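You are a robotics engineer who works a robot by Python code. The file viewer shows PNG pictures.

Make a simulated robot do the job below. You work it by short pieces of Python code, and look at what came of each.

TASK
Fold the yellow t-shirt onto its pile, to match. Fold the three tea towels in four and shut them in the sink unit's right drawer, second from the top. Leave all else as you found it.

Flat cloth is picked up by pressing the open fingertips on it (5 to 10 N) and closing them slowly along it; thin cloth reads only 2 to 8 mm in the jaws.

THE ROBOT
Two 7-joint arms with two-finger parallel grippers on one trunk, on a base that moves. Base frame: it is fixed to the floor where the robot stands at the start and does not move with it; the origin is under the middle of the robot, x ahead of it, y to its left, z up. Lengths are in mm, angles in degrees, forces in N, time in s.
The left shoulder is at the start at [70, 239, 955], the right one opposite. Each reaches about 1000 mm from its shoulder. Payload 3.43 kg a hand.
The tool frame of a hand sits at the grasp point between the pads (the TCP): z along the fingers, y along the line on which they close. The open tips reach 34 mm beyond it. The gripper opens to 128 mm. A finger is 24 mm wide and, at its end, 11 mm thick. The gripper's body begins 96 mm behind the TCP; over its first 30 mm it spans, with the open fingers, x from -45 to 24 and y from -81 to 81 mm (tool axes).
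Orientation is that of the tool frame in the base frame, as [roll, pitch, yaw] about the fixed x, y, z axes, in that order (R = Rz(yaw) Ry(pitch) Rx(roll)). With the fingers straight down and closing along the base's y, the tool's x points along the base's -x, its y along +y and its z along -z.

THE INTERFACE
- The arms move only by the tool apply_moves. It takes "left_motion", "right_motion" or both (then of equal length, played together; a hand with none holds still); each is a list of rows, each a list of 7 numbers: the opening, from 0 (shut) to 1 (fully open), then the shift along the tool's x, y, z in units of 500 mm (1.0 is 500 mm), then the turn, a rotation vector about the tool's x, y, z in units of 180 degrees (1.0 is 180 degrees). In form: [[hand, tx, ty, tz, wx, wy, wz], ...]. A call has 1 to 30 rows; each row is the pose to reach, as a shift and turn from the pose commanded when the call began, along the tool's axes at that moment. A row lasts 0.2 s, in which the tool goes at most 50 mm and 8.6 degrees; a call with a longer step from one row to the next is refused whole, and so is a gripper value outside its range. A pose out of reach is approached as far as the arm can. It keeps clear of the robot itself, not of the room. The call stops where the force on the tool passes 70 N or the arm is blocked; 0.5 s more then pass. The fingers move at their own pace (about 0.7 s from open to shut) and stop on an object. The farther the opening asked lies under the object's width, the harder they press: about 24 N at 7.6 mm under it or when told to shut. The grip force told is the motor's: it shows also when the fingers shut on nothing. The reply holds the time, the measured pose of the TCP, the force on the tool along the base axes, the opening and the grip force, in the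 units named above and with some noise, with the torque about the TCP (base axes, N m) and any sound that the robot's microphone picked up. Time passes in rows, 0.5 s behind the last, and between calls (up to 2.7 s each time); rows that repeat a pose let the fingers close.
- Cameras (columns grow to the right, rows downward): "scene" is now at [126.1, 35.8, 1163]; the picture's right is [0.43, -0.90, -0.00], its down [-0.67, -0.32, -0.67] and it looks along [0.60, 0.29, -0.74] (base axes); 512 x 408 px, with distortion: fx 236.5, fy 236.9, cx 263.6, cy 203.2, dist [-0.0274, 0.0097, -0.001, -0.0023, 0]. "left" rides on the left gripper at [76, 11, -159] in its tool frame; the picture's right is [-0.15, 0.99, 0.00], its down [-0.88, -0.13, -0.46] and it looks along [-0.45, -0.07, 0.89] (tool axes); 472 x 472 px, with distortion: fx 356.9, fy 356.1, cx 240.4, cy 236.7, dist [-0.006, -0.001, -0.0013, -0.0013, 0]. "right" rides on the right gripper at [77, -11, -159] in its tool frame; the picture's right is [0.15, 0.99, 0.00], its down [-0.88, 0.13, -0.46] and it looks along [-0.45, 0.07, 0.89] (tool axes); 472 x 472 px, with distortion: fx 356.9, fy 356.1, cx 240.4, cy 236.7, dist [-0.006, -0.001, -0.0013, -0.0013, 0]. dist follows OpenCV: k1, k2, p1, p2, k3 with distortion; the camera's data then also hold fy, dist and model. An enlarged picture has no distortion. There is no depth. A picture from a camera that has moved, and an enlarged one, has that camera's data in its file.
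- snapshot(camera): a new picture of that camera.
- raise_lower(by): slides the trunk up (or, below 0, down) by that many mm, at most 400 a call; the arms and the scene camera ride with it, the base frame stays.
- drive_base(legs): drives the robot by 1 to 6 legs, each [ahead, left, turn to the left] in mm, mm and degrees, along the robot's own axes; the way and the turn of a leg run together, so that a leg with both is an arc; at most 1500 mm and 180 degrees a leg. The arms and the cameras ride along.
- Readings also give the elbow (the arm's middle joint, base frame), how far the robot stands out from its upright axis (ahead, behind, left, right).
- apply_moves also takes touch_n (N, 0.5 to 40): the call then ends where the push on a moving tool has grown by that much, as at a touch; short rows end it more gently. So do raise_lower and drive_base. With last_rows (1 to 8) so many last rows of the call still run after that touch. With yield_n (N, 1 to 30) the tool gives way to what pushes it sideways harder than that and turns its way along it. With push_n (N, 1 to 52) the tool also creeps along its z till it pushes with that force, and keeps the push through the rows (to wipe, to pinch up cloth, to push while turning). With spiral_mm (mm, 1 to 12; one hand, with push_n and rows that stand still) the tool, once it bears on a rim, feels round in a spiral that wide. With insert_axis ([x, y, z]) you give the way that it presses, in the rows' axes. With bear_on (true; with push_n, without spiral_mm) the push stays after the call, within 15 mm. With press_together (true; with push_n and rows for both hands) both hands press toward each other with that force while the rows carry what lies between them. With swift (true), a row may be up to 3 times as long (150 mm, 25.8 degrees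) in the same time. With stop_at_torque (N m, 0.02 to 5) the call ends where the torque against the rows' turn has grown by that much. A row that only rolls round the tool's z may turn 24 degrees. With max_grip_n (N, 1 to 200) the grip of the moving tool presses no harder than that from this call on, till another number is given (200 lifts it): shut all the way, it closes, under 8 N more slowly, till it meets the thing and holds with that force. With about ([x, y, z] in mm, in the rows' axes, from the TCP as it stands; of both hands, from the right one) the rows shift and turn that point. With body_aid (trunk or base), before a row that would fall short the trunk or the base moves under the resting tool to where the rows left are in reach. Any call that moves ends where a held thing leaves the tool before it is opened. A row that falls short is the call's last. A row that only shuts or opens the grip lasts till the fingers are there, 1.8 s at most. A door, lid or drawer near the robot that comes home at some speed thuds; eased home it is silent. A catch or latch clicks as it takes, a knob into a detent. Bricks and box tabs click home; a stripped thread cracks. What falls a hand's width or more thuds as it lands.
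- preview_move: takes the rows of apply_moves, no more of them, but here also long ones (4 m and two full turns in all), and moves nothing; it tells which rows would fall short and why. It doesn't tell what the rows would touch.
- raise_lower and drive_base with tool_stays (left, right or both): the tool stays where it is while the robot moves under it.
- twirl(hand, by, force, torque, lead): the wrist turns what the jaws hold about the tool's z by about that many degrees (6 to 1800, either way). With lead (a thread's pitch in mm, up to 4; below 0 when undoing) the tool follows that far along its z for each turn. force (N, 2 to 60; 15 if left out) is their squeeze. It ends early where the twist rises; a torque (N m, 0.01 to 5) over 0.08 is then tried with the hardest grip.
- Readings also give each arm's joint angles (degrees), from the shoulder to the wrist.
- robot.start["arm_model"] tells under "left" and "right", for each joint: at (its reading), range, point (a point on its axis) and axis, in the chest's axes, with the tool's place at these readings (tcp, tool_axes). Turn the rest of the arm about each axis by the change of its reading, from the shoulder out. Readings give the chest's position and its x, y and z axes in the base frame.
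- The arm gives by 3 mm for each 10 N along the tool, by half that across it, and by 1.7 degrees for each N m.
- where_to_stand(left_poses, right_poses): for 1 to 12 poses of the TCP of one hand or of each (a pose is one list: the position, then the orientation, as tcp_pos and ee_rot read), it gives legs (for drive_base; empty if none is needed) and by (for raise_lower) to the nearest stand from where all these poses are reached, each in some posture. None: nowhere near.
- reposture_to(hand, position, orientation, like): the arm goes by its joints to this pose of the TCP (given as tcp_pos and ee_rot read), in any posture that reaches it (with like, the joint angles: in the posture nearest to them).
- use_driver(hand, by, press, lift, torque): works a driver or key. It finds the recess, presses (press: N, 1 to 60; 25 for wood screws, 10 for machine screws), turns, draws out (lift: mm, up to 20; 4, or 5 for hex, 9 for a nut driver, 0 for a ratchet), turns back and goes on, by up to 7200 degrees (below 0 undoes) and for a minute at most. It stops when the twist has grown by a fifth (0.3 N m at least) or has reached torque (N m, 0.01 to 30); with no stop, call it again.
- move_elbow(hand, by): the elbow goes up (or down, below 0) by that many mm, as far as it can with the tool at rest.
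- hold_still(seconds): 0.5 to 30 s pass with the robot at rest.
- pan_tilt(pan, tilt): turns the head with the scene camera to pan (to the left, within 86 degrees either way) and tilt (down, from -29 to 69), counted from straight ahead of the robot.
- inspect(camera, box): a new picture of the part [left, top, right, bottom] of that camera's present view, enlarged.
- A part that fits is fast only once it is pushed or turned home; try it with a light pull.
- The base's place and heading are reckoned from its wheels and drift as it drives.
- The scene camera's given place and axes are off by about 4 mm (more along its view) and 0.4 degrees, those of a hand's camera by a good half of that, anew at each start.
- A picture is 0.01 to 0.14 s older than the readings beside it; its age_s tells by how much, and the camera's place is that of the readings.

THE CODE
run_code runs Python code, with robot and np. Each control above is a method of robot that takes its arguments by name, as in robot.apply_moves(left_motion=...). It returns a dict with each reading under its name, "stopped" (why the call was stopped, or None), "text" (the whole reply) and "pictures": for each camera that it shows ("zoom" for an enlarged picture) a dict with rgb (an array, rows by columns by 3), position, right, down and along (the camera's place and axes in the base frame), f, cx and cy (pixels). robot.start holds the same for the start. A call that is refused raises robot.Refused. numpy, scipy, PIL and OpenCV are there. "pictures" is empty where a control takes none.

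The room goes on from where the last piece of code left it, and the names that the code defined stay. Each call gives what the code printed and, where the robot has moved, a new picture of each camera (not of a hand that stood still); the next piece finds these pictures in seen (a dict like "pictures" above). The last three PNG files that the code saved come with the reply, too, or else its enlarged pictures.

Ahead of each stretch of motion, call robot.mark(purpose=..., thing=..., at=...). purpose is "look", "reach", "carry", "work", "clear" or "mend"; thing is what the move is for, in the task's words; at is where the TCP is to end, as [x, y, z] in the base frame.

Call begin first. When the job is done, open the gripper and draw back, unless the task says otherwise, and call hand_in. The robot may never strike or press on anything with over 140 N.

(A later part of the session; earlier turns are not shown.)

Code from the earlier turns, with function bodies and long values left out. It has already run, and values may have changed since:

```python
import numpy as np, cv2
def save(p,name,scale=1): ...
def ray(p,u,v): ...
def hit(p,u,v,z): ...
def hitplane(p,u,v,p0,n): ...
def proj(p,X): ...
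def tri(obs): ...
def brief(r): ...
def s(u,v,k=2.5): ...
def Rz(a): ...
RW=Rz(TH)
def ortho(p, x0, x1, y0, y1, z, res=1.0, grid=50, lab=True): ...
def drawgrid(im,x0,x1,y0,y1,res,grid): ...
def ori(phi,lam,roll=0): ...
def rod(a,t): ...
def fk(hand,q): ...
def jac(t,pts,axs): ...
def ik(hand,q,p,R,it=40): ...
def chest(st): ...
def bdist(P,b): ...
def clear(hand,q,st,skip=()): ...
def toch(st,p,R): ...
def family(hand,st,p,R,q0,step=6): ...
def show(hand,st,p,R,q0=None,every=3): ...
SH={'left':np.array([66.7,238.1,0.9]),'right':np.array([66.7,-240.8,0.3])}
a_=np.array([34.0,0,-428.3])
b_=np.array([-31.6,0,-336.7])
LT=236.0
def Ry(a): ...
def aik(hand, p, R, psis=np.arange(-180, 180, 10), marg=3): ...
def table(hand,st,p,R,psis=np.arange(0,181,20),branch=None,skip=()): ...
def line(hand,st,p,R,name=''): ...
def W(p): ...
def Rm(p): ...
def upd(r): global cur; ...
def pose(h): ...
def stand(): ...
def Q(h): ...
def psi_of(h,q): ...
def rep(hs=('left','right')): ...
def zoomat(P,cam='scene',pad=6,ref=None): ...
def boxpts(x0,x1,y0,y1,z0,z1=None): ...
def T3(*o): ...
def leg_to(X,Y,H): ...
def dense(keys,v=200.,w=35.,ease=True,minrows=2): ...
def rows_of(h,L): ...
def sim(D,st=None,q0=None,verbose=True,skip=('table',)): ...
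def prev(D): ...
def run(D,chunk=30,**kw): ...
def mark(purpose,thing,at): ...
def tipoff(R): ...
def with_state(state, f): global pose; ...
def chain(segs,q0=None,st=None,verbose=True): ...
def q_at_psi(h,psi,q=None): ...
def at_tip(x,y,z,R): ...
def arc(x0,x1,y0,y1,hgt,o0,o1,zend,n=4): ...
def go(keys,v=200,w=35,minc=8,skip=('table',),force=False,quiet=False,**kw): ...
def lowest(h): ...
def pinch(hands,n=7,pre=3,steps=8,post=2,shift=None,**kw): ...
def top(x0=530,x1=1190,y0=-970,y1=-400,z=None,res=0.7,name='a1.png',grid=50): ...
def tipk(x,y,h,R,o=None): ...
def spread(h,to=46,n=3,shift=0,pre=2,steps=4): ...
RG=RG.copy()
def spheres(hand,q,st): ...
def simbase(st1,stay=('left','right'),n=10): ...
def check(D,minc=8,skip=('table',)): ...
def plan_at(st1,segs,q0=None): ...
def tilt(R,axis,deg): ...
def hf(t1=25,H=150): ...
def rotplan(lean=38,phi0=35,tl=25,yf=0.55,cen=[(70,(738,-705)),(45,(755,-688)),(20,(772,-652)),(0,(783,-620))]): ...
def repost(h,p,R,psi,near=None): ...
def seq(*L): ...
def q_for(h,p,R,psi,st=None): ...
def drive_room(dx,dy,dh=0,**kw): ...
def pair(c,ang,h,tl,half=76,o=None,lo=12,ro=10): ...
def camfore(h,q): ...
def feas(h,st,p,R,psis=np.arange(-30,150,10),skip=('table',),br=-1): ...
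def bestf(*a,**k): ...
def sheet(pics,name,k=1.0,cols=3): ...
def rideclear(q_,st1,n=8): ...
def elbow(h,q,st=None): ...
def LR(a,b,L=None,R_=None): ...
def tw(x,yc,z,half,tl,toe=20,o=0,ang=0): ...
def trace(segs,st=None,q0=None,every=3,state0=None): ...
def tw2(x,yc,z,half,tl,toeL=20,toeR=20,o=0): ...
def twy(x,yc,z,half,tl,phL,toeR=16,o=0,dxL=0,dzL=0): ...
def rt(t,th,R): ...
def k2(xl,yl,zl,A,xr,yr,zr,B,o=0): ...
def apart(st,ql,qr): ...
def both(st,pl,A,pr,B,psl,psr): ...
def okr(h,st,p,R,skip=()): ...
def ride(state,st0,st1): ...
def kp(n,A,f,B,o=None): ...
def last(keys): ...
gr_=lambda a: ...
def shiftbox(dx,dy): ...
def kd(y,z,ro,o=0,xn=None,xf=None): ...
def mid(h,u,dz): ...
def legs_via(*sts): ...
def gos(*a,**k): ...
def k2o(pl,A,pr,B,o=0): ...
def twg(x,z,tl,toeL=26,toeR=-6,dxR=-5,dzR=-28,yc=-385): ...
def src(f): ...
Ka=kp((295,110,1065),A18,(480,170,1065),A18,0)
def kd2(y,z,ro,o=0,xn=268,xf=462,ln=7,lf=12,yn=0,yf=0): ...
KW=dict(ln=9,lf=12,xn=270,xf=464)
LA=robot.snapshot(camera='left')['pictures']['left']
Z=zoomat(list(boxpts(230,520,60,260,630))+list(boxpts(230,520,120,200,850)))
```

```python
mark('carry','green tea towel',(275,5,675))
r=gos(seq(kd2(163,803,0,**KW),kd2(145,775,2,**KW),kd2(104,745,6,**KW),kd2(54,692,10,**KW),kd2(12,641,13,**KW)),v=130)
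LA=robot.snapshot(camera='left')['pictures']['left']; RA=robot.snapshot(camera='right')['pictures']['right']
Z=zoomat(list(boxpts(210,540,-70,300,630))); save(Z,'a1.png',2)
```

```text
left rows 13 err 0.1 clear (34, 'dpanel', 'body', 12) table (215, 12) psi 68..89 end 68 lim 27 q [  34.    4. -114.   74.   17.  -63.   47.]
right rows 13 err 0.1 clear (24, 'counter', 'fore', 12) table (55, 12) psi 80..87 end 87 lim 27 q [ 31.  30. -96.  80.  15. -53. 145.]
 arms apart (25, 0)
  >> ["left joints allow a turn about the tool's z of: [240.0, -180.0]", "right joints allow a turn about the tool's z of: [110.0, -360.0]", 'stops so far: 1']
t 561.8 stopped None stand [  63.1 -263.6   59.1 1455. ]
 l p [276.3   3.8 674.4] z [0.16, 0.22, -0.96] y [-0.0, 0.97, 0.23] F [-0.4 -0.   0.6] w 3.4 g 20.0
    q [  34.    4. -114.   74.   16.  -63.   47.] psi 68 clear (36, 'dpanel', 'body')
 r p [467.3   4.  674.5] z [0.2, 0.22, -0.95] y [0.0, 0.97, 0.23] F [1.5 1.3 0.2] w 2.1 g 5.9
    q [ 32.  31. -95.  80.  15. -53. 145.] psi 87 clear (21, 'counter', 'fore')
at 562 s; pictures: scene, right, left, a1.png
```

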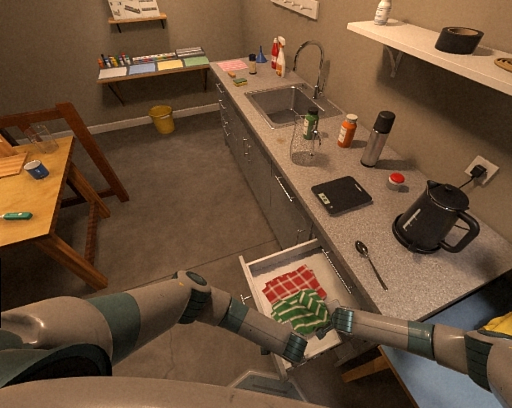

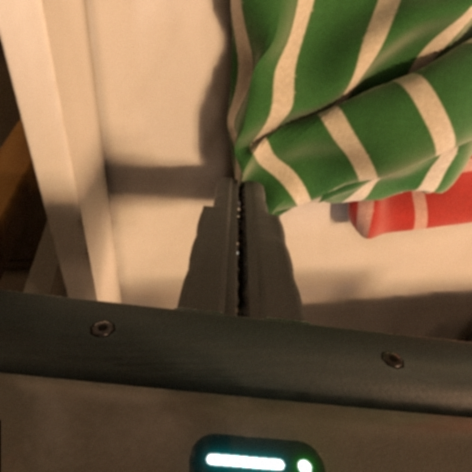

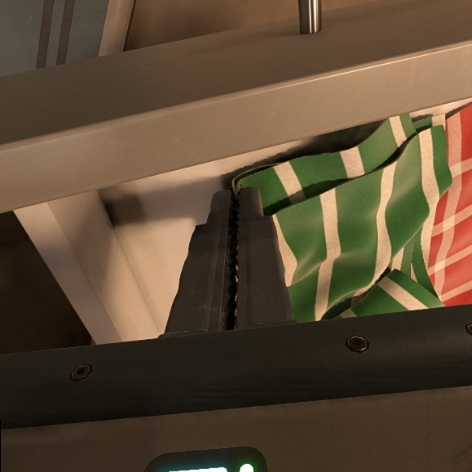

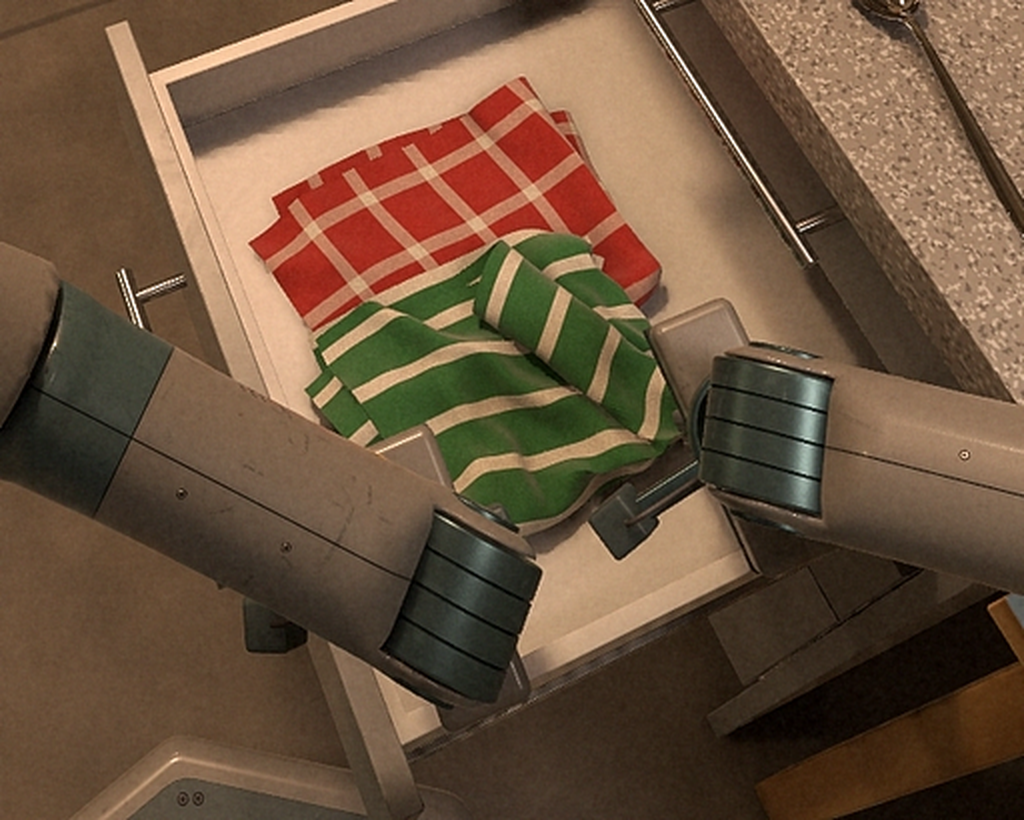

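```python
mark('clear','green tea towel',(275,0,790))
r=gos(seq(kd2(6,641,13,20,**KW),kd2(0,650,11,36,**KW),kd2(2,700,8,38,**KW),kd2(25,765,2,38,**KW)),v=120)
LA=robot.snapshot(camera='left')['pictures']['left']; RA=robot.snapshot(camera='right')['pictures']['right']
Z=zoomat(list(boxpts(210,540,-70,300,630))); save(Z,'a1.png',2)
```

```text
left rows 9 err 0.0 clear (34, 'dpanel', 'body', 0) table (213, 0) psi 67..74 end 74 lim 27 q [  45.   14. -108.   98.   33.  -69.   43.]
right rows 9 err 0.0 clear (22, 'counter', 'fore', 0) table (50, 1) psi 84..87 end 84 lim 27 q [ 43.  33. -95.  97.  34. -75. 138.]
 arms apart (25, 1)
  >> ["left joints allow a turn about the tool's z of: [250.0, -200.0]", "right joints allow a turn about the tool's z of: [110.0, -340.0]", 'stops so far: 1']
t 564.1 stopped None stand [  63.  -262.8   59.1 1455. ]
 l p [273.7  24.2 800.7] z [0.16, 0.04, -0.99] y [-0.0, 1.0, 0.04] F [-0.  -0.5  0.1] w 37.4 g 0.1
    q [  45.   14. -108.   99.   32.  -69.   44.] psi 74 clear (169, 'dpanel', 'body')
 r p [465.3  23.9 800.4] z [0.21, 0.04, -0.98] y [-0.0, 1.0, 0.04] F [ 1.8  1.1 -0.8] w 37.0 g 0.1
    q [ 42.  34. -94.  98.  33. -76. 137.] psi 83 clear (36, 'counter', 'body')
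at 564 s; pictures: scene, right, left, a1.png
```

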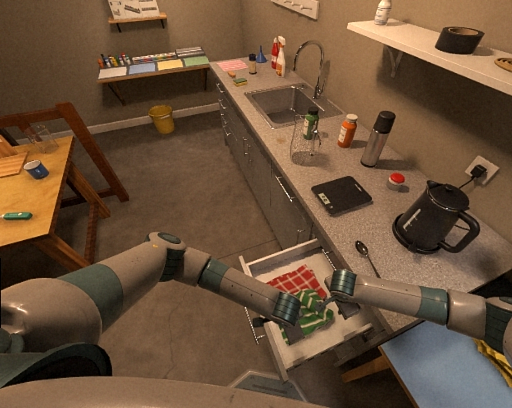

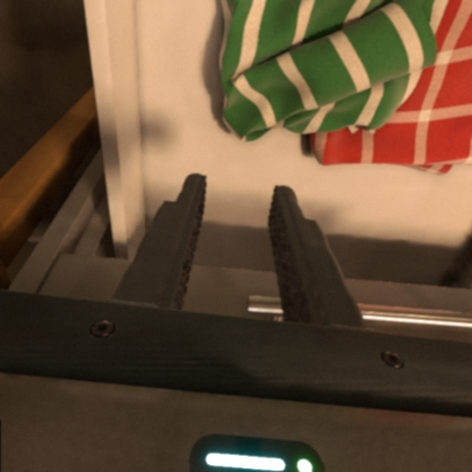

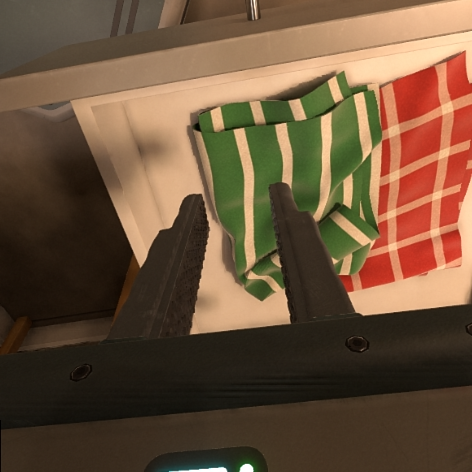

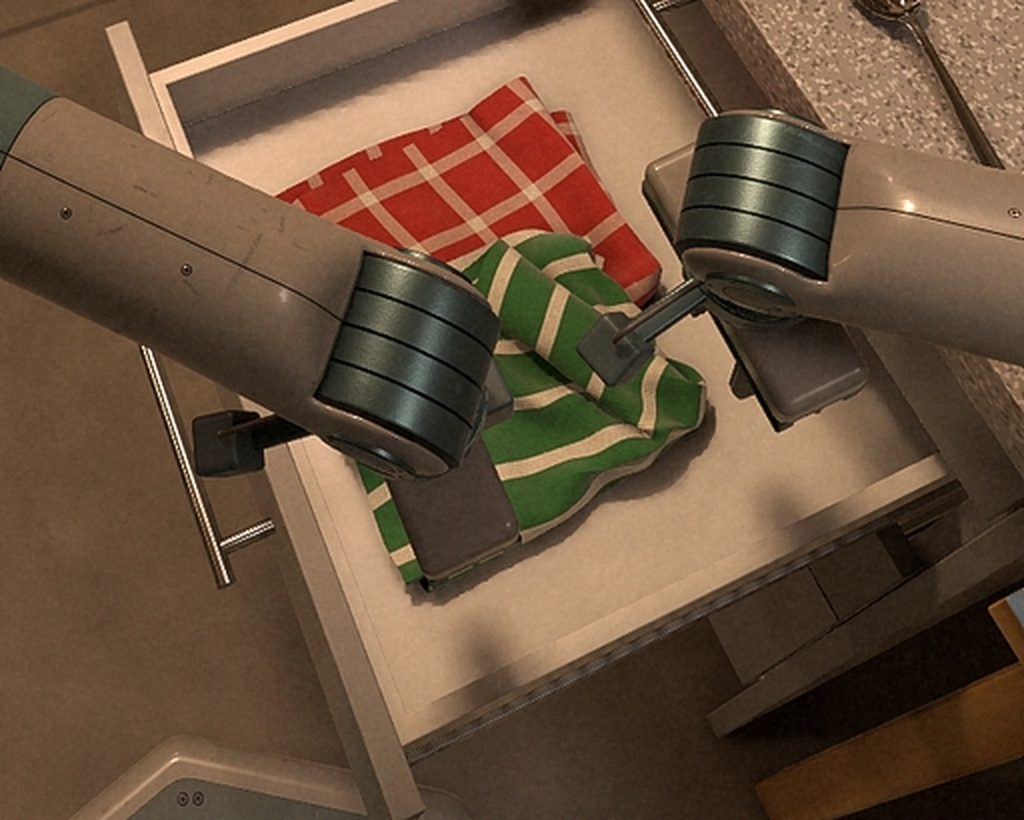

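```python
ZR=robot.inspect(camera='right',box=[200,0,470,200])['pictures']['zoom']; save(ZR,'a1.png',2)
ZL=robot.inspect(camera='left',box=[180,60,410,320])['pictures']['zoom']; save(ZL,'a2.png',2)
a=ortho(RA,330,540,-30,230,660,0.3,20); b=ortho(LA,230,540,-30,230,660,0.45,20)
H=max(a.shape[0],b.shape[0]); pad=lambda x:np.pad(x,((0,H-x.shape[0]),(0,0),(0,0)))
save(np.hstack([pad(a),pad(b)]),'a3.png')
```

```text
at 564 s; pictures: a1.png, a2.png, a3.png
```

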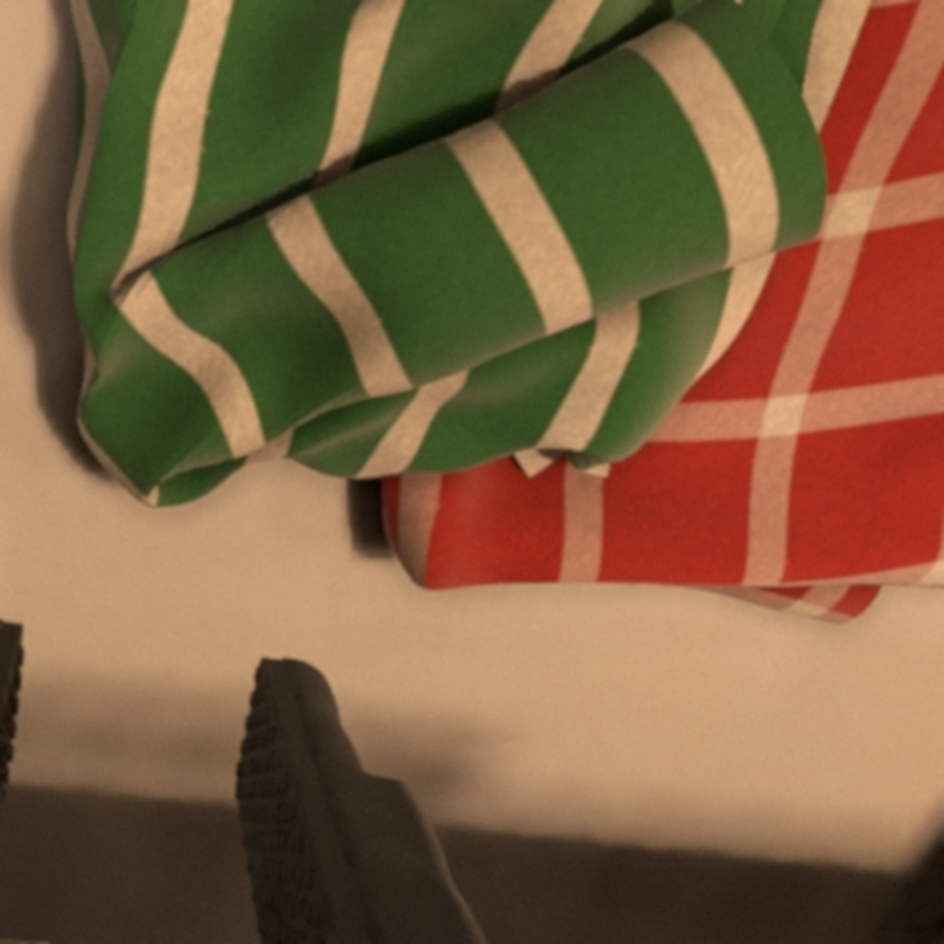

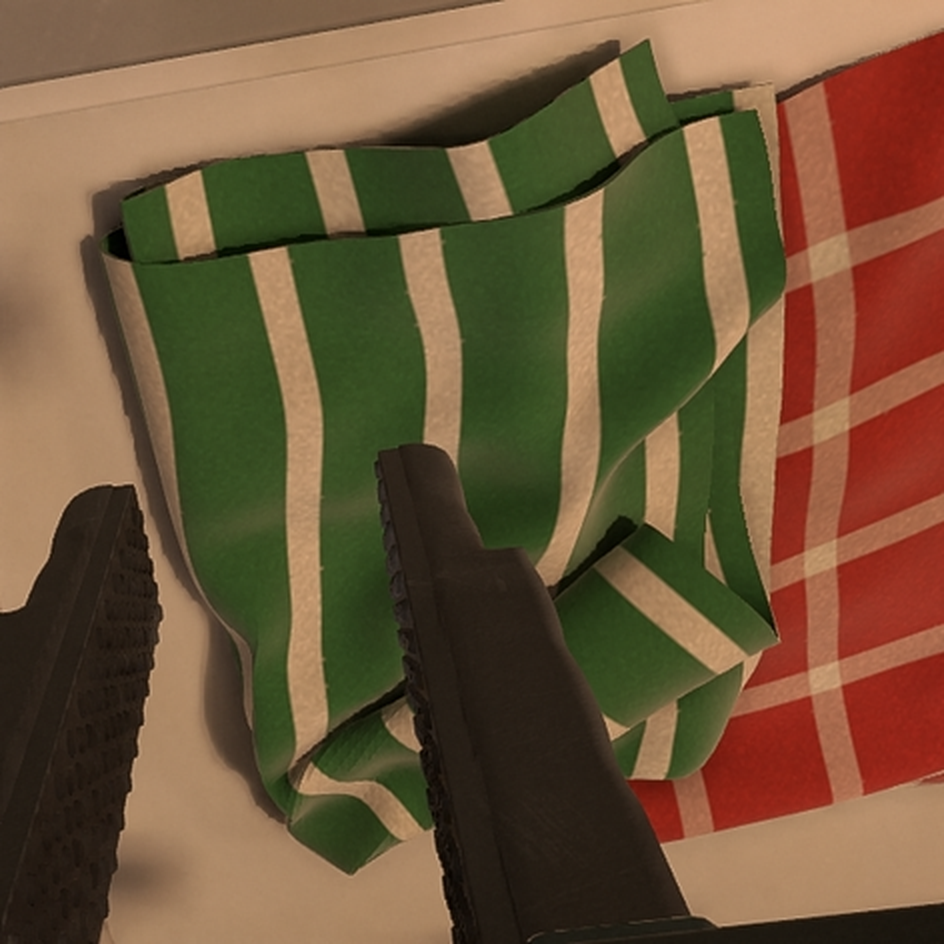

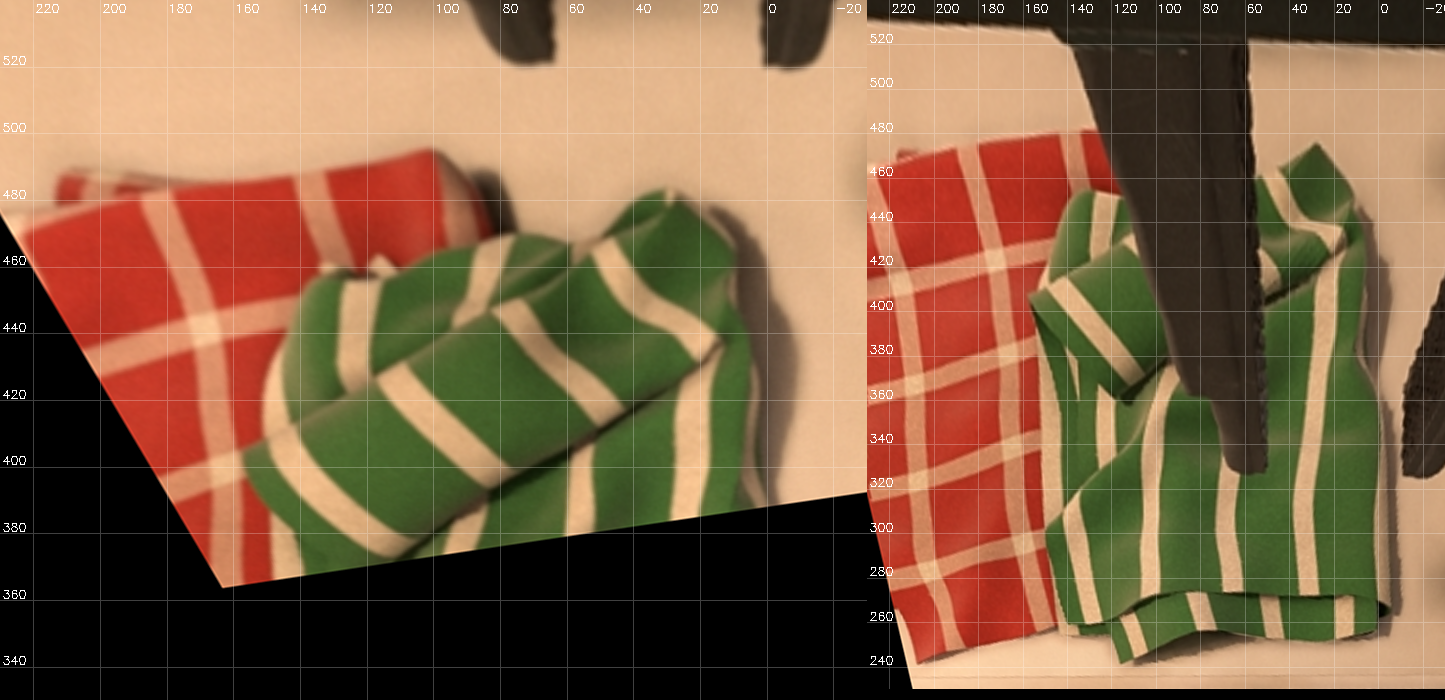

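```python
print('corner',T3((ZR,825/2,240/2),(ZL,777/2,638/2)))
print('stripe end far',T3((ZR,755/2,258/2),(ZL,735/2,667/2)))
print('stripe end near',T3((ZR,655/2,35/2),(ZL,608/2,556/2)))
print('apex',T3((ZR,155/2,503/2),(ZL,352/2,873/2)))
print('lower corner',T3((ZR,565/2,450/2),(ZL,652/2,778/2)))
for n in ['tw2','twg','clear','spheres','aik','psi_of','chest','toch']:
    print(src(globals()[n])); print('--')
print(RG)
```

```text
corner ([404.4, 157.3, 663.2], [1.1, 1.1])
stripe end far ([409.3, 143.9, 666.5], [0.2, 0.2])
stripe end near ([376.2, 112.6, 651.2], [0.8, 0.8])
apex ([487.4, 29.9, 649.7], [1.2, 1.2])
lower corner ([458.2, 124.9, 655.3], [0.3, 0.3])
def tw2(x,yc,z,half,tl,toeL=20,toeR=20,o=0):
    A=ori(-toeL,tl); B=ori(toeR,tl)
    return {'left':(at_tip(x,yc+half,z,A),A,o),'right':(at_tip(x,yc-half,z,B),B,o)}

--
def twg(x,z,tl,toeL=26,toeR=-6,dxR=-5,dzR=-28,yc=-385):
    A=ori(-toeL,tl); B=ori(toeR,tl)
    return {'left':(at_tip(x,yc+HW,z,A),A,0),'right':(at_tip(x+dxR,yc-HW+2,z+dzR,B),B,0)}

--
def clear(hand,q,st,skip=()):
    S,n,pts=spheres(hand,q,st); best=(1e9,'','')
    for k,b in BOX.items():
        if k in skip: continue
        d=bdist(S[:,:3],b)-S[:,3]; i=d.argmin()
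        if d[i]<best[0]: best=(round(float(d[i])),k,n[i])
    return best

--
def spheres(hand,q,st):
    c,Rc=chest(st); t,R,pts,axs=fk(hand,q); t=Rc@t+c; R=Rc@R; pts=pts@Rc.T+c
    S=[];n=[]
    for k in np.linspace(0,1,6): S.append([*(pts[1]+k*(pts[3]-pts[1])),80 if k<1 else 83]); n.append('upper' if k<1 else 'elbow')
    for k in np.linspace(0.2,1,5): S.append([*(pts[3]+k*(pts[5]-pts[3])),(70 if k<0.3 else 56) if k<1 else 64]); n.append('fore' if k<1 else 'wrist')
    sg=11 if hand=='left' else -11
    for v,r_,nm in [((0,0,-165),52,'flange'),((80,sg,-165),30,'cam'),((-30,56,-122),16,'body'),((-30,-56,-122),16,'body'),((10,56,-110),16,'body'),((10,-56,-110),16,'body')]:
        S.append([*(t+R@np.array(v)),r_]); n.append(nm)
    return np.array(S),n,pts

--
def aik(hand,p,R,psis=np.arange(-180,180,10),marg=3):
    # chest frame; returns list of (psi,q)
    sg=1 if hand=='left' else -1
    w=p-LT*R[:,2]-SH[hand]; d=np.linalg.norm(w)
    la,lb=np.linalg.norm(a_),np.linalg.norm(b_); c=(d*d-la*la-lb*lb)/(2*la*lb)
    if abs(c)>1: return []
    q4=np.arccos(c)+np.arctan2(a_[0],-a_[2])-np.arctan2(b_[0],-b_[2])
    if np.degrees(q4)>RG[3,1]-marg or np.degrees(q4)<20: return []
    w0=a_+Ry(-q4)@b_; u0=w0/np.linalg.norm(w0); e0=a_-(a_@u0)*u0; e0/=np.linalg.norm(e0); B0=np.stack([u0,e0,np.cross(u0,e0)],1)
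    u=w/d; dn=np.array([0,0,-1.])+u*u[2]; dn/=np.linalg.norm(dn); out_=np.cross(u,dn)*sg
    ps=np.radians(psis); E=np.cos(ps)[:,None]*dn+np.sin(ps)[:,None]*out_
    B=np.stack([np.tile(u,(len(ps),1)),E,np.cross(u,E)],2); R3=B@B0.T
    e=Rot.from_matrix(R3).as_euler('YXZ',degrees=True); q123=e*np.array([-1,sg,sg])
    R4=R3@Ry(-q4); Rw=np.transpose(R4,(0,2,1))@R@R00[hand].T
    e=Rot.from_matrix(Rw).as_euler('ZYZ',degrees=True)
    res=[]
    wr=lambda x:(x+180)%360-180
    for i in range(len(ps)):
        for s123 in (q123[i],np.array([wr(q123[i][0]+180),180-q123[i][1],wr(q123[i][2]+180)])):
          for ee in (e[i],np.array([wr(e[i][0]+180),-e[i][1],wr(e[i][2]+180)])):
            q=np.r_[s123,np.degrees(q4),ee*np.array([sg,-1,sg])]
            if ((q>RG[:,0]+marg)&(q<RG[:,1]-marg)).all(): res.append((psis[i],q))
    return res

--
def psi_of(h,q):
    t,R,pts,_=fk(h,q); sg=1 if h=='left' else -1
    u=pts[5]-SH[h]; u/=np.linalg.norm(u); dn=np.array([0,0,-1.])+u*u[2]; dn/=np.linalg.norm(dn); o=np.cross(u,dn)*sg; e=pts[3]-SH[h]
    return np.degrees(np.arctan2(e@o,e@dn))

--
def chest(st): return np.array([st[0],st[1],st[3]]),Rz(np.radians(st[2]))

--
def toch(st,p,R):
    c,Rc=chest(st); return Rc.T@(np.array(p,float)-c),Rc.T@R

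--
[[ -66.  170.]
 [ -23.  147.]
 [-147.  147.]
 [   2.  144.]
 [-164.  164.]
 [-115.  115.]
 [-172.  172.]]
at 564 s; pictures: none, as the robot has not moved
```

```python
print(LT,np.linalg.norm(a_),np.linalg.norm(b_),SH)
shiftbox(0,0)
import itertools,time
def best(h,st,p,R,psis):
    o=feas(h,st,p,R,psis)
    return max(o,key=lambda x:x[0]) if o else (-99,)
res=[]
t0=time.time()
for ln,toe in ((12,23),(12,10),(16,20)):
    A=ori(-23,ln);B=ori(toe,ln); pl=at_tip(898,-666,1163,A); pr=at_tip(898,-808,1163,B)
    for X in range(-60,220,30):
        for Y in range(-520,-220,40):
            if np.hypot(X-207,Y+113)<212: continue
            for H in range(-50,11,10):
                st=(X,Y,H,1458)
                bl=best('left',st,pl,A,np.arange(50,130,10))
                if bl[0]<-3: continue
                br=best('right',st,pr,B,np.arange(-20,170,10))
                res.append((min(bl[0],br[0]),ln,toe,st,bl[:2],br))
    print(time.time()-t0)
res.sort(key=lambda x:-x[0])
for r_ in res[:25]: print(r_)
print('high psi')
for r_ in [x for x in res if len(x[5])>1 and x[5][1]>=50][:15]: print(r_)
shiftbox(-15,13)
```

```text
236.0 429.64740194722464 338.1796120407024 {'left': array([ 66.7, 238.1,   0.9]), 'right': array([  66.7, -240.8,    0.3])}
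6.268723726272583
12.619653463363647
19.985887050628662
(np.float64(14.9), 16, 20, (120, -400, -20, 1458), (np.float64(14.9), 90), (np.float64(16.9), 90, array([ 88.,   6., -90.,  27.,  95., -73., -20.]), (48, 'wallR', 'wrist'), 26))
(np.float64(13.7), 12, 23, (210, -360, -30, 1458), (np.float64(21.3), 110), (np.float64(13.7), 120, array([  96.,    3., -120.,   39.,  122.,  -66.,  -23.]), (51, 'wallR', 'cam'), 29))
(np.float64(12.1), 16, 20, (180, -360, -30, 1458), (np.float64(21.7), 110), (np.float64(12.1), 90, array([ 88.,   1., -91.,  30.,  95., -73., -22.]), (48, 'wallR', 'wrist'), 26))
(12.0, 12, 10, (210, -360, -30, 1458), (np.float64(21.3), 110), (12.0, 120, array([  97.,    3., -120.,   43.,  118.,  -65.,   -6.]), (49, 'wallR', 'elbow'), 27))
(np.float64(10.7), 12, 10, (120, -440, -20, 1458), (np.float64(17.3), 110), (np.float64(10.7), 90, array([ 88.,  -0., -90.,  23.,  91., -76.,  -7.]), (57, 'wallR', 'body'), 20))
(np.float64(10.5), 16, 20, (150, -360, -20, 1458), (np.float64(10.5), 90), (np.float64(11.4), 50, array([ 76.,  11., -49.,  40.,  57., -87., -20.]), (48, 'wallR', 'wrist'), 17))
(np.float64(9.9), 12, 23, (150, -400, -20, 1458), (np.float64(14.6), 100), (np.float64(9.9), 50, array([ 77.,   6., -50.,  37.,  55., -90., -20.]), (46, 'wallR', 'elbow'), 15))
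(np.float64(9.7), 16, 20, (120, -440, -20, 1458), (np.float64(19.8), 110), (np.float64(9.7), 30, array([ 74.,  -1., -32.,  34.,  37., -89., -21.]), (49, 'wallR', 'wrist'), 16))
(9.0, 12, 10, (150, -400, -20, 1458), (np.float64(14.6), 100), (9.0, 130, array([  99.,    7., -130.,   40.,  128.,  -62.,   -6.]), (43, 'wallR', 'elbow'), 28))
(np.float64(9.0), 16, 20, (180, -400, -30, 1458), (np.float64(22.0), 110), (np.float64(9.0), 50, array([ 77.,  -2., -52.,  38.,  56., -86., -18.]), (44, 'wallR', 'elbow'), 17))
(np.float64(8.0), 16, 20, (210, -360, -30, 1458), (np.float64(22.2), 110), (np.float64(8.0), 40, array([ 71.,   2., -42.,  48.,  48., -93., -20.]), (49, 'wallR', 'wrist'), 12))
(np.float64(7.8), 12, 10, (180, -400, -30, 1458), (np.float64(20.9), 110), (np.float64(7.8), 90, array([ 88.,  -3., -91.,  30.,  91., -76.,  -7.]), (55, 'wallR', 'elbow'), 20))
(np.float64(7.8), 16, 20, (60, -520, -10, 1458), (np.float64(7.8), 90), (np.float64(8.1), 10, array([ 74.,  -3., -11.,  30.,  16., -89., -21.]), (47, 'wallR', 'elbow'), 16))
(np.float64(7.3), 12, 23, (180, -360, -20, 1458), (np.float64(10.4), 90), (np.float64(7.3), 50, array([ 74.,  13., -49.,  47.,  56., -93., -19.]), (41, 'wallR', 'elbow'), 11))
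(np.float64(7.2), 16, 20, (150, -400, -20, 1458), (np.float64(17.2), 100), (np.float64(7.2), 10, array([ 67.,  -2., -12.,  46.,  19., -99., -28.]), (50, 'wallR', 'wrist'), 11))
(7.0, 12, 10, (180, -360, -20, 1458), (np.float64(10.4), 90), (7.0, 130, array([ 102.,   13., -131.,   50.,  127.,  -59.,   -5.]), (39, 'wallR', 'elbow'), 29))
(np.float64(6.9), 12, 23, (150, -360, -20, 1458), (np.float64(6.9), 90), (np.float64(18.8), 120, array([  94.,    8., -120.,   29.,  124.,  -69.,  -27.]), (51, 'wallR', 'cam'), 28))
(np.float64(6.9), 12, 10, (150, -360, -20, 1458), (np.float64(6.9), 90), (np.float64(16.9), 120, array([  95.,    9., -120.,   34.,  120.,  -67.,  -10.]), (57, 'wallR', 'body'), 25))
(np.float64(6.8), 12, 23, (120, -480, -20, 1458), (np.float64(19.6), 120), (np.float64(6.8), 50, array([ 81.,  -4., -52.,  24.,  54., -85., -20.]), (40, 'wallR', 'elbow'), 19))
(np.float64(6.3), 12, 23, (180, -400, -30, 1458), (np.float64(20.9), 110), (np.float64(6.3), 90, array([ 88.,  -5., -91.,  25.,  94., -77., -24.]), (50, 'wallR', 'cam'), 24))
(np.float64(6.2), 16, 20, (90, -480, -10, 1458), (np.float64(6.2), 90), (np.float64(6.2), 0, array([ 67.,  -2.,  -1.,  46.,   7., -99., -26.]), (50, 'wallR', 'wrist'), 9))
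(np.float64(6.1), 12, 23, (210, -400, -30, 1458), (np.float64(21.7), 110), (np.float64(6.1), 40, array([ 73.,  -2., -43.,  45.,  46., -96., -20.]), (44, 'wallR', 'elbow'), 9))
(np.float64(6.1), 12, 10, (120, -480, -20, 1458), (np.float64(19.6), 120), (np.float64(6.1), 40, array([ 78.,  -5., -42.,  29.,  42., -88.,  -6.]), (43, 'wallR', 'elbow'), 11))
(np.float64(5.8), 12, 23, (150, -440, -20, 1458), (np.float64(18.9), 110), (np.float64(5.8), 20, array([ 70.,  -2., -22.,  42.,  26., -99., -24.]), (52, 'wallR', 'cam'), 9))
(np.float64(5.7), 12, 23, (90, -520, -10, 1458), (np.float64(9.5), 90), (np.float64(5.7), 0, array([ 71.,  -5.,  -2.,  39.,   5., -99., -26.]), (53, 'wallR', 'cam'), 9))
high psi
(np.float64(14.9), 16, 20, (120, -400, -20, 1458), (np.float64(14.9), 90), (np.float64(16.9), 90, array([ 88.,   6., -90.,  27.,  95., -73., -20.]), (48, 'wallR', 'wrist'), 26))
(np.float64(13.7), 12, 23, (210, -360, -30, 1458), (np.float64(21.3), 110), (np.float64(13.7), 120, array([  96.,    3., -120.,   39.,  122.,  -66.,  -23.]), (51, 'wallR', 'cam'), 29))
(np.float64(12.1), 16, 20, (180, -360, -30, 1458), (np.float64(21.7), 110), (np.float64(12.1), 90, array([ 88.,   1., -91.,  30.,  95., -73., -22.]), (48, 'wallR', 'wrist'), 26))
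(12.0, 12, 10, (210, -360, -30, 1458), (np.float64(21.3), 110), (12.0, 120, array([  97.,    3., -120.,   43.,  118.,  -65.,   -6.]), (49, 'wallR', 'elbow'), 27))
(np.float64(10.7), 12, 10, (120, -440, -20, 1458), (np.float64(17.3), 110), (np.float64(10.7), 90, array([ 88.,  -0., -90.,  23.,  91., -76.,  -7.]), (57, 'wallR', 'body'), 20))
(np.float64(10.5), 16, 20, (150, -360, -20, 1458), (np.float64(10.5), 90), (np.float64(11.4), 50, array([ 76.,  11., -49.,  40.,  57., -87., -20.]), (48, 'wallR', 'wrist'), 17))
(np.float64(9.9), 12, 23, (150, -400, -20, 1458), (np.float64(14.6), 100), (np.float64(9.9), 50, array([ 77.,   6., -50.,  37.,  55., -90., -20.]), (46, 'wallR', 'elbow'), 15))
(9.0, 12, 10, (150, -400, -20, 1458), (np.float64(14.6), 100), (9.0, 130, array([  99.,    7., -130.,   40.,  128.,  -62.,   -6.]), (43, 'wallR', 'elbow'), 28))
(np.float64(9.0), 16, 20, (180, -400, -30, 1458), (np.float64(22.0), 110), (np.float64(9.0), 50, array([ 77.,  -2., -52.,  38.,  56., -86., -18.]), (44, 'wallR', 'elbow'), 17))
(np.float64(7.8), 12, 10, (180, -400, -30, 1458), (np.float64(20.9), 110), (np.float64(7.8), 90, array([ 88.,  -3., -91.,  30.,  91., -76.,  -7.]), (55, 'wallR', 'elbow'), 20))
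(np.float64(7.3), 12, 23, (180, -360, -20, 1458), (np.float64(10.4), 90), (np.float64(7.3), 50, array([ 74.,  13., -49.,  47.,  56., -93., -19.]), (41, 'wallR', 'elbow'), 11))
(7.0, 12, 10, (180, -360, -20, 1458), (np.float64(10.4), 90), (7.0, 130, array([ 102.,   13., -131.,   50.,  127.,  -59.,   -5.]), (39, 'wallR', 'elbow'), 29))
(np.float64(6.9), 12, 23, (150, -360, -20, 1458), (np.float64(6.9), 90), (np.float64(18.8), 120, array([  94.,    8., -120.,   29.,  124.,  -69.,  -27.]), (51, 'wallR', 'cam'), 28))
(np.float64(6.9), 12, 10, (150, -360, -20, 1458), (np.float64(6.9), 90), (np.float64(16.9), 120, array([  95.,    9., -120.,   34.,  120.,  -67.,  -10.]), (57, 'wallR', 'body'), 25))
(np.float64(6.8), 12, 23, (120, -480, -20, 1458), (np.float64(19.6), 120), (np.float64(6.8), 50, array([ 81.,  -4., -52.,  24.,  54., -85., -20.]), (40, 'wallR', 'elbow'), 19))
at 564 s; pictures: none, as the robot has not moved
```

```python
shiftbox(0,0)
for st in [(135,-380,-20,1458),(140,-385,-22,1458),(150,-370,-23,1458),(165,-365,-25,1458),(130,-400,-22,1458),(150,-385,-24,1458)]:
  for ln in (12,14):
    A=ori(-23,ln);B=ori(20,ln); pl=at_tip(898,-666,1163,A); pr=at_tip(898,-808,1163,B)
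    print(st,ln,'L',okr('left',st,pl,A),'| R',[(o[1],float(o[0]),o[3][0],int(o[2][3])) for o in feas('right',st,pr,B,np.arange(70,140,20))])
shiftbox(-15,13)
P=robot.snapshot(camera='scene')['pictures']['scene']
for nm,uv in dict(jug=(305,158),thermos=(370,163),orange=(343,145),green=(308,138)).items(): print(nm,Rm(hit(P,*uv,912)).round())
```

```text
(135, -380, -20, 1458) 12 L 30..140(12) best (np.float64(9.2), 90) | R []
(135, -380, -20, 1458) 14 L 30..140(12) best (np.float64(11.2), 90) | R [(70, 14.6, 51, 29), (90, 16.4, 51, 29), (110, 18.1, 51, 29), (130, 9.8, 51, 29)]
(140, -385, -22, 1458) 12 L 40..140(11) best (np.float64(14.5), 100) | R []
(140, -385, -22, 1458) 14 L 40..140(11) best (np.float64(16.0), 100) | R [(70, 15.0, 51, 27), (90, 15.6, 51, 27), (110, 14.9, 51, 27), (130, 10.1, 51, 27)]
(150, -370, -23, 1458) 12 L 40..140(11) best (np.float64(14.6), 100) | R []
(150, -370, -23, 1458) 14 L 40..140(11) best (np.float64(16.0), 100) | R [(70, 15.1, 51, 28), (90, 16.5, 51, 28), (110, 15.7, 51, 28), (130, 10.0, 51, 28)]
(165, -365, -25, 1458) 12 L 50..140(10) best (np.float64(17.4), 110) | R [(70, 12.6, 54, 25), (90, 13.2, 54, 25), (110, 12.6, 54, 25), (130, 10.2, 54, 25)]
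(165, -365, -25, 1458) 14 L 40..140(11) best (np.float64(18.4), 100) | R [(70, 14.4, 51, 32), (90, 16.3, 51, 32), (110, 15.9, 51, 32), (130, 10.1, 51, 32)]
(130, -400, -22, 1458) 12 L 40..140(11) best (np.float64(15.6), 100) | R []
(130, -400, -22, 1458) 14 L 40..140(11) best (np.float64(17.0), 100) | R []
(150, -385, -24, 1458) 12 L 50..140(10) best (np.float64(17.9), 110) | R []
(150, -385, -24, 1458) 14 L 50..140(10) best (np.float64(19.1), 110) | R [(70, 13.5, 51, 28), (90, 14.2, 51, 28), (110, 13.5, 51, 28), (130, 10.2, 51, 28)]
jug [665. 699. 912.]
thermos [956. 546. 912.]
orange [915. 729. 912.]
green [767. 857. 912.]
at 564 s; pictures: none, as the robot has not moved
```

```python
ST_B=(170,-365,-25,1458)
PRE={h:v for h,v in tw2(885,-737,1238,71,15,23,20,37).items()}
st0=stand()
PRE0=ride(PRE,ST_B,(st0[0],st0[1],st0[2],1458))
for h in PRE0: print(h,PRE0[h][0].round(),PRE0[h][1][:,2].round(2))
Al=ori(15,12)
Lk=[(at_tip(272,60,930,Al),Al,37),(PRE0['left'][0]+np.array([-90,-130,-130]),ori(45,15),37),PRE0['left']]
F0=ori(28,8); F1=ori(4,11)
p0,R0=pose('right')
Rk=[(at_tip(455,35,775,ori(3,11)),ori(3,11),37),(at_tip(420,85,740,ori(20,9)),ori(20,9),36),(at_tip(403,108,690,F0),F0,36)]
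segs=[{'left':Lk,'right':Rk},{'right':[(at_tip(403,108,648,F0),F0,0)]},{'right':[(at_tip(408,110,678,F0),F0,0),(at_tip(432,116,682,ori(15,10)),ori(15,10),0),(at_tip(453,118,660,F1),F1,0)]},
 {'right':[(at_tip(450,118,720,F1),F1,36),(at_tip(455,110,960,ori(15,12)),ori(15,12),37),(PRE0['right'][0]+np.array([-90,-110,-110]),ori(60,15),37),PRE0['right']]}]
qE=chain(segs)
def sweep(q,sts,n=8,st0=None):
    prev=np.array(st0 or stand()); 
    for s_ in sts:
        s_=np.array(s_,float)
        for f in np.linspace(0,1,n+1)[1:]:
            st=prev+(s_-prev)*f
            print(st.round(),[clear(h,q[h],st) for h in ('left','right')],'drawer %.0f'%np.hypot(st[0]-207,st[1]+113))
        prev=s_
shiftbox(0,0)
sweep(qE,[(30,-270,10,1458),ST_B])
shiftbox(-15,13)
```

```text
left [ 436.  418. 1273.] [ 0.1  0.2 -1. ]
right [ 577.  404. 1273.] [-0.1  0.2 -1. ]
left rows 20 err 0.0 clear (175, 'dpanel', 'body', 0) table (273, 0) psi 73..75 end 73 lim 20 q [ 85.   9. -72.  65.  66. -94.  54.]
right rows 20 err 0.1 clear (36, 'counter', 'body', 0) table (162, 0) psi 83..83 end 83 lim 35 q [  44.   18. -100.   73.   41.  -61.  106.]
 arms apart (27, 0)
right rows 3 err 0.0 clear (52, 'h1', 'body', 1) table (196, 2) psi 83..83 end 83 lim 37 q [  41.   14. -100.   62.   41.  -55.  103.]
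 arms apart (319, 2)
right rows 7 err 0.1 clear (31, 'h1', 'body', 6) table (194, 6) psi 80..84 end 80 lim 38 q [ 41.  15. -94.  59.  40. -60. 120.]
 arms apart (319, 6)
right rows 24 err 0.1 clear (32, 'h1', 'body', 0) table (196, 0) psi 80..84 end 80 lim 22 q [ 90.  11. -79.  44.  86. -83. -13.]
 arms apart (-11, 19)
[  59. -264.   53. 1455.] [(346, 'kettle', 'body'), (227, 'wshelf', 'body')] drawer 211
[  55. -265.   47. 1456.] [(290, 'kettle', 'body'), (173, 'wshelf', 'body')] drawer 215
[  51. -266.   41. 1456.] [(246, 'kettle', 'body'), (125, 'wshelf', 'body')] drawer 218
[  47. -266.   35. 1456.] [(223, 'kettle', 'body'), (84, 'wshelf', 'body')] drawer 222
[  42. -267.   28. 1457.] [(192, 'wshelf', 'body'), (52, 'wshelf', 'body')] drawer 226
[  38. -268.   22. 1457.] [(163, 'wshelf', 'body'), (29, 'wshelf', 'body')] drawer 229
[  34. -269.   16. 1458.] [(143, 'wshelf', 'body'), (49, 'wshelf', 'body')] drawer 233
[  30. -270.   10. 1458.] [(141, 'wshelf', 'body'), (130, 'wshelf', 'flange')] drawer 237
[  48. -282.    6. 1458.] [(123, 'wshelf', 'body'), (173, 'wshelf', 'body')] drawer 232
[  65. -294.    1. 1458.] [(124, 'wshelf', 'body'), (182, 'shelf', 'body')] drawer 230
[  82. -306.   -3. 1458.] [(164, 'wshelf', 'body'), (182, 'shelf', 'body')] drawer 229
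[ 100. -318.   -8. 1458.] [(185, 'shelf', 'body'), (182, 'shelf', 'body')] drawer 231
[ 118. -329.  -12. 1458.] [(183, 'shelf', 'body'), (143, 'wallR', 'elbow')] drawer 234
[ 135. -341.  -16. 1458.] [(182, 'shelf', 'body'), (100, 'wallR', 'elbow')] drawer 239
[ 152. -353.  -21. 1458.] [(182, 'shelf', 'body'), (59, 'wallR', 'elbow')] drawer 246
[ 170. -365.  -25. 1458.] [(182, 'shelf', 'body'), (22, 'wallR', 'elbow')] drawer 255
at 564 s; pictures: none, as the robot has not moved
```

```python
PRE=tw2(896,-737,1236,71,14,23,20,37)
PRE0=ride(PRE,ST_B,(st0[0],st0[1],st0[2],1458))
Lk=[(at_tip(272,70,930,Al),Al,37),(PRE0['left'][0]+np.array([-90,-130,-130]),ori(45,15),37),PRE0['left']]
mark('mend','green tea towel',(408,110,725))
r=gos({'left':Lk,'right':Rk},v=230,w=40)
RA=robot.snapshot(camera='right')['pictures']['right']
save(ortho(RA,320,520,0,220,662,0.25,20),'a1.png')
```

```text
left rows 18 err 0.0 clear (176, 'dpanel', 'body', 0) table (274, 0) psi 74..76 end 74 lim 21 q [ 86.   8. -73.  60.  67. -93.  51.]
right rows 18 err 0.1 clear (36, 'counter', 'body', 0) table (163, 0) psi 83..83 end 83 lim 35 q [  44.   18. -100.   73.   41.  -61.  106.]
 arms apart (27, 0)
  >> ["left joints allow a turn about the tool's z of: [220.0, -160.0]", "right joints allow a turn about the tool's z of: [120.0, -300.0]", 'stops so far: 1']
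t 568.8 stopped None stand [  63.7 -260.8   59.1 1455.4]
 l p [ 439.6  429.9 1270.8] z [0.12, 0.21, -0.97] y [-0.88, 0.48, -0.0] F [-0.7 -0.5 -0.1] w 37.4 g 0.1
    q [ 86.   8. -72.  61.  67. -94.  52.] psi 73 clear (397, 'kettle', 'body')
 r p [407.4 110.7 724.7] z [0.13, 0.06, -0.99] y [-0.47, 0.88, -0.01] F [1.4 1.3 0.2] w 37.0 g 0.1
    q [  44.   18. -100.   74.   40.  -61.  107.] psi 83 clear (59, 'counter', 'body')
at 569 s; pictures: scene, right, left, a1.png
```

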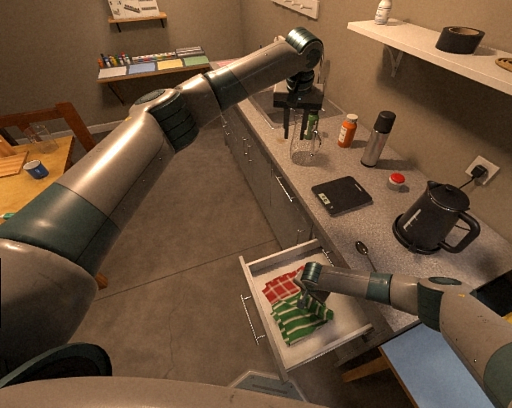

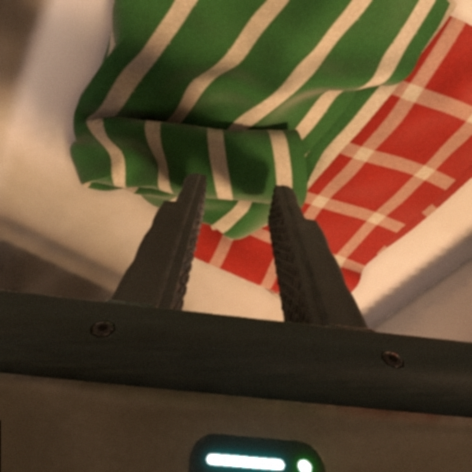

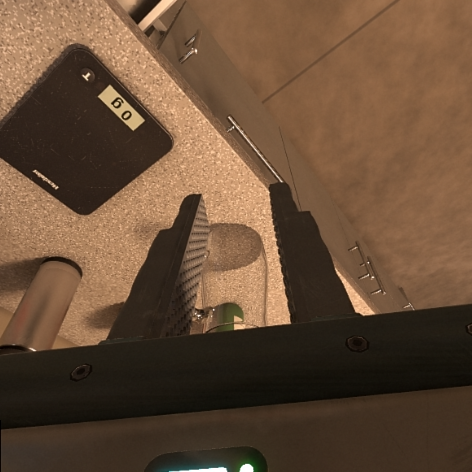

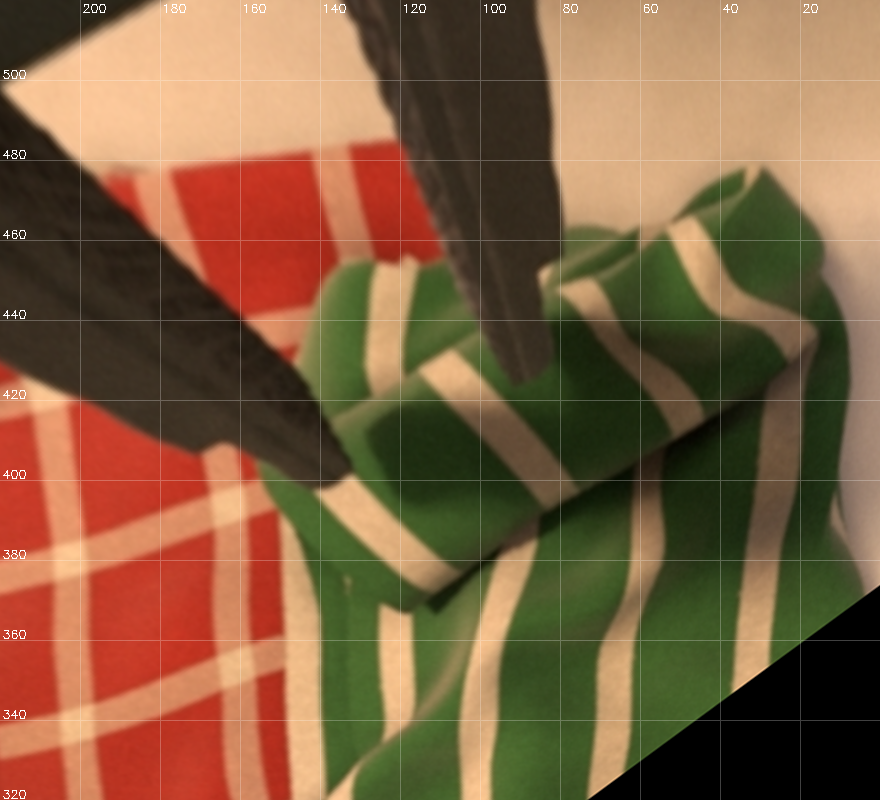

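```python
r=go({'right':[(at_tip(400,107,653,F0),F0,37)]},v=80,quiet=True)
r=pinch(('right',),n=5,pre=3,steps=5,post=0)
ZR=robot.inspect(camera='right',box=[110,60,370,320])['pictures']['zoom']; save(ZR,'a1.png')
```

```text
>> ["right joints allow a turn about the tool's z of: [120.0, -300.0]", 'stops so far: 1']
['stops so far: 1']
t 575.9 stopped None stand [  62.9 -261.3   59.1 1454.3]
 r p [408.3 111.1 662.6] z [0.12, 0.06, -0.99] y [-0.47, 0.88, 0.0] F [0.5 0.1 4.5] w 2.1 g 22.3
    q [  40.   13. -100.   58.   41.  -52.  102.] psi 84 clear (50, 'h1', 'body')
[array([403.6, 108.7, 627.6])]
at 576 s; pictures: scene, right, a1.png
```

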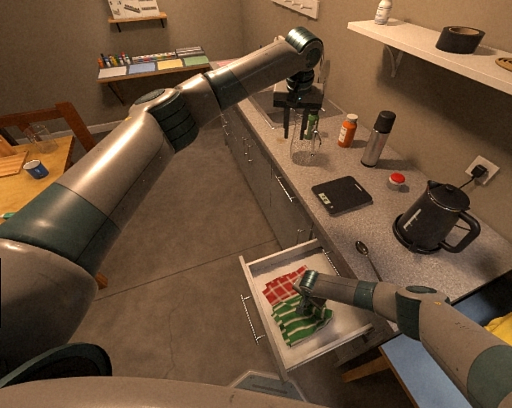

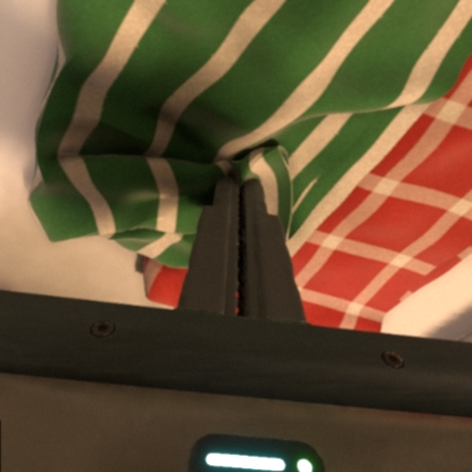

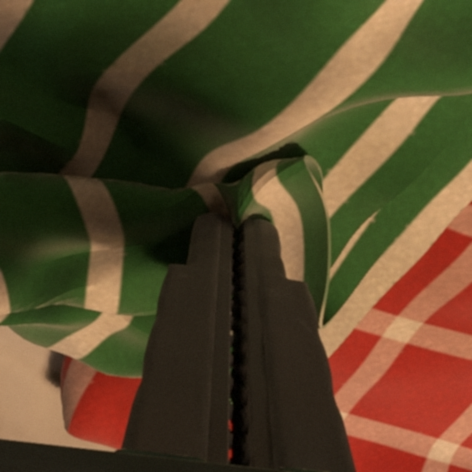

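```python
mark('mend','green tea towel',(458,118,690))
r=gos({'right':[(at_tip(405,109,660,F0),F0,0),(at_tip(430,115,674,ori(16,10)),ori(16,10),0),(at_tip(455,118,658,F1),F1,0)]},v=80)
RA=robot.snapshot(camera='right')['pictures']['right']
Z=zoomat(list(boxpts(210,540,-70,300,630))); save(Z,'a1.png',2)
```

```text
right rows 9 err 0.1 clear (29, 'h1', 'body', 7) table (193, 8) psi 81..84 end 81 lim 36 q [ 41.  15. -94.  59.  40. -60. 120.]
 arms apart (319, 8)
  >> ["right joints allow a turn about the tool's z of: [100.0, -310.0]", 'stops so far: 1']
t 578.5 stopped None stand [  63.6 -260.9   59.1 1455. ]
 r p [458.4 117.7 691.9] z [0.19, 0.02, -0.98] y [-0.07, 1.0, 0.0] F [ 1.7  0.9 -0.4] w 1.9 g 21.8
    q [ 41.  15. -93.  60.  39. -60. 120.] psi 80 clear (28, 'h1', 'body')
at 579 s; pictures: scene, right, a1.png
```

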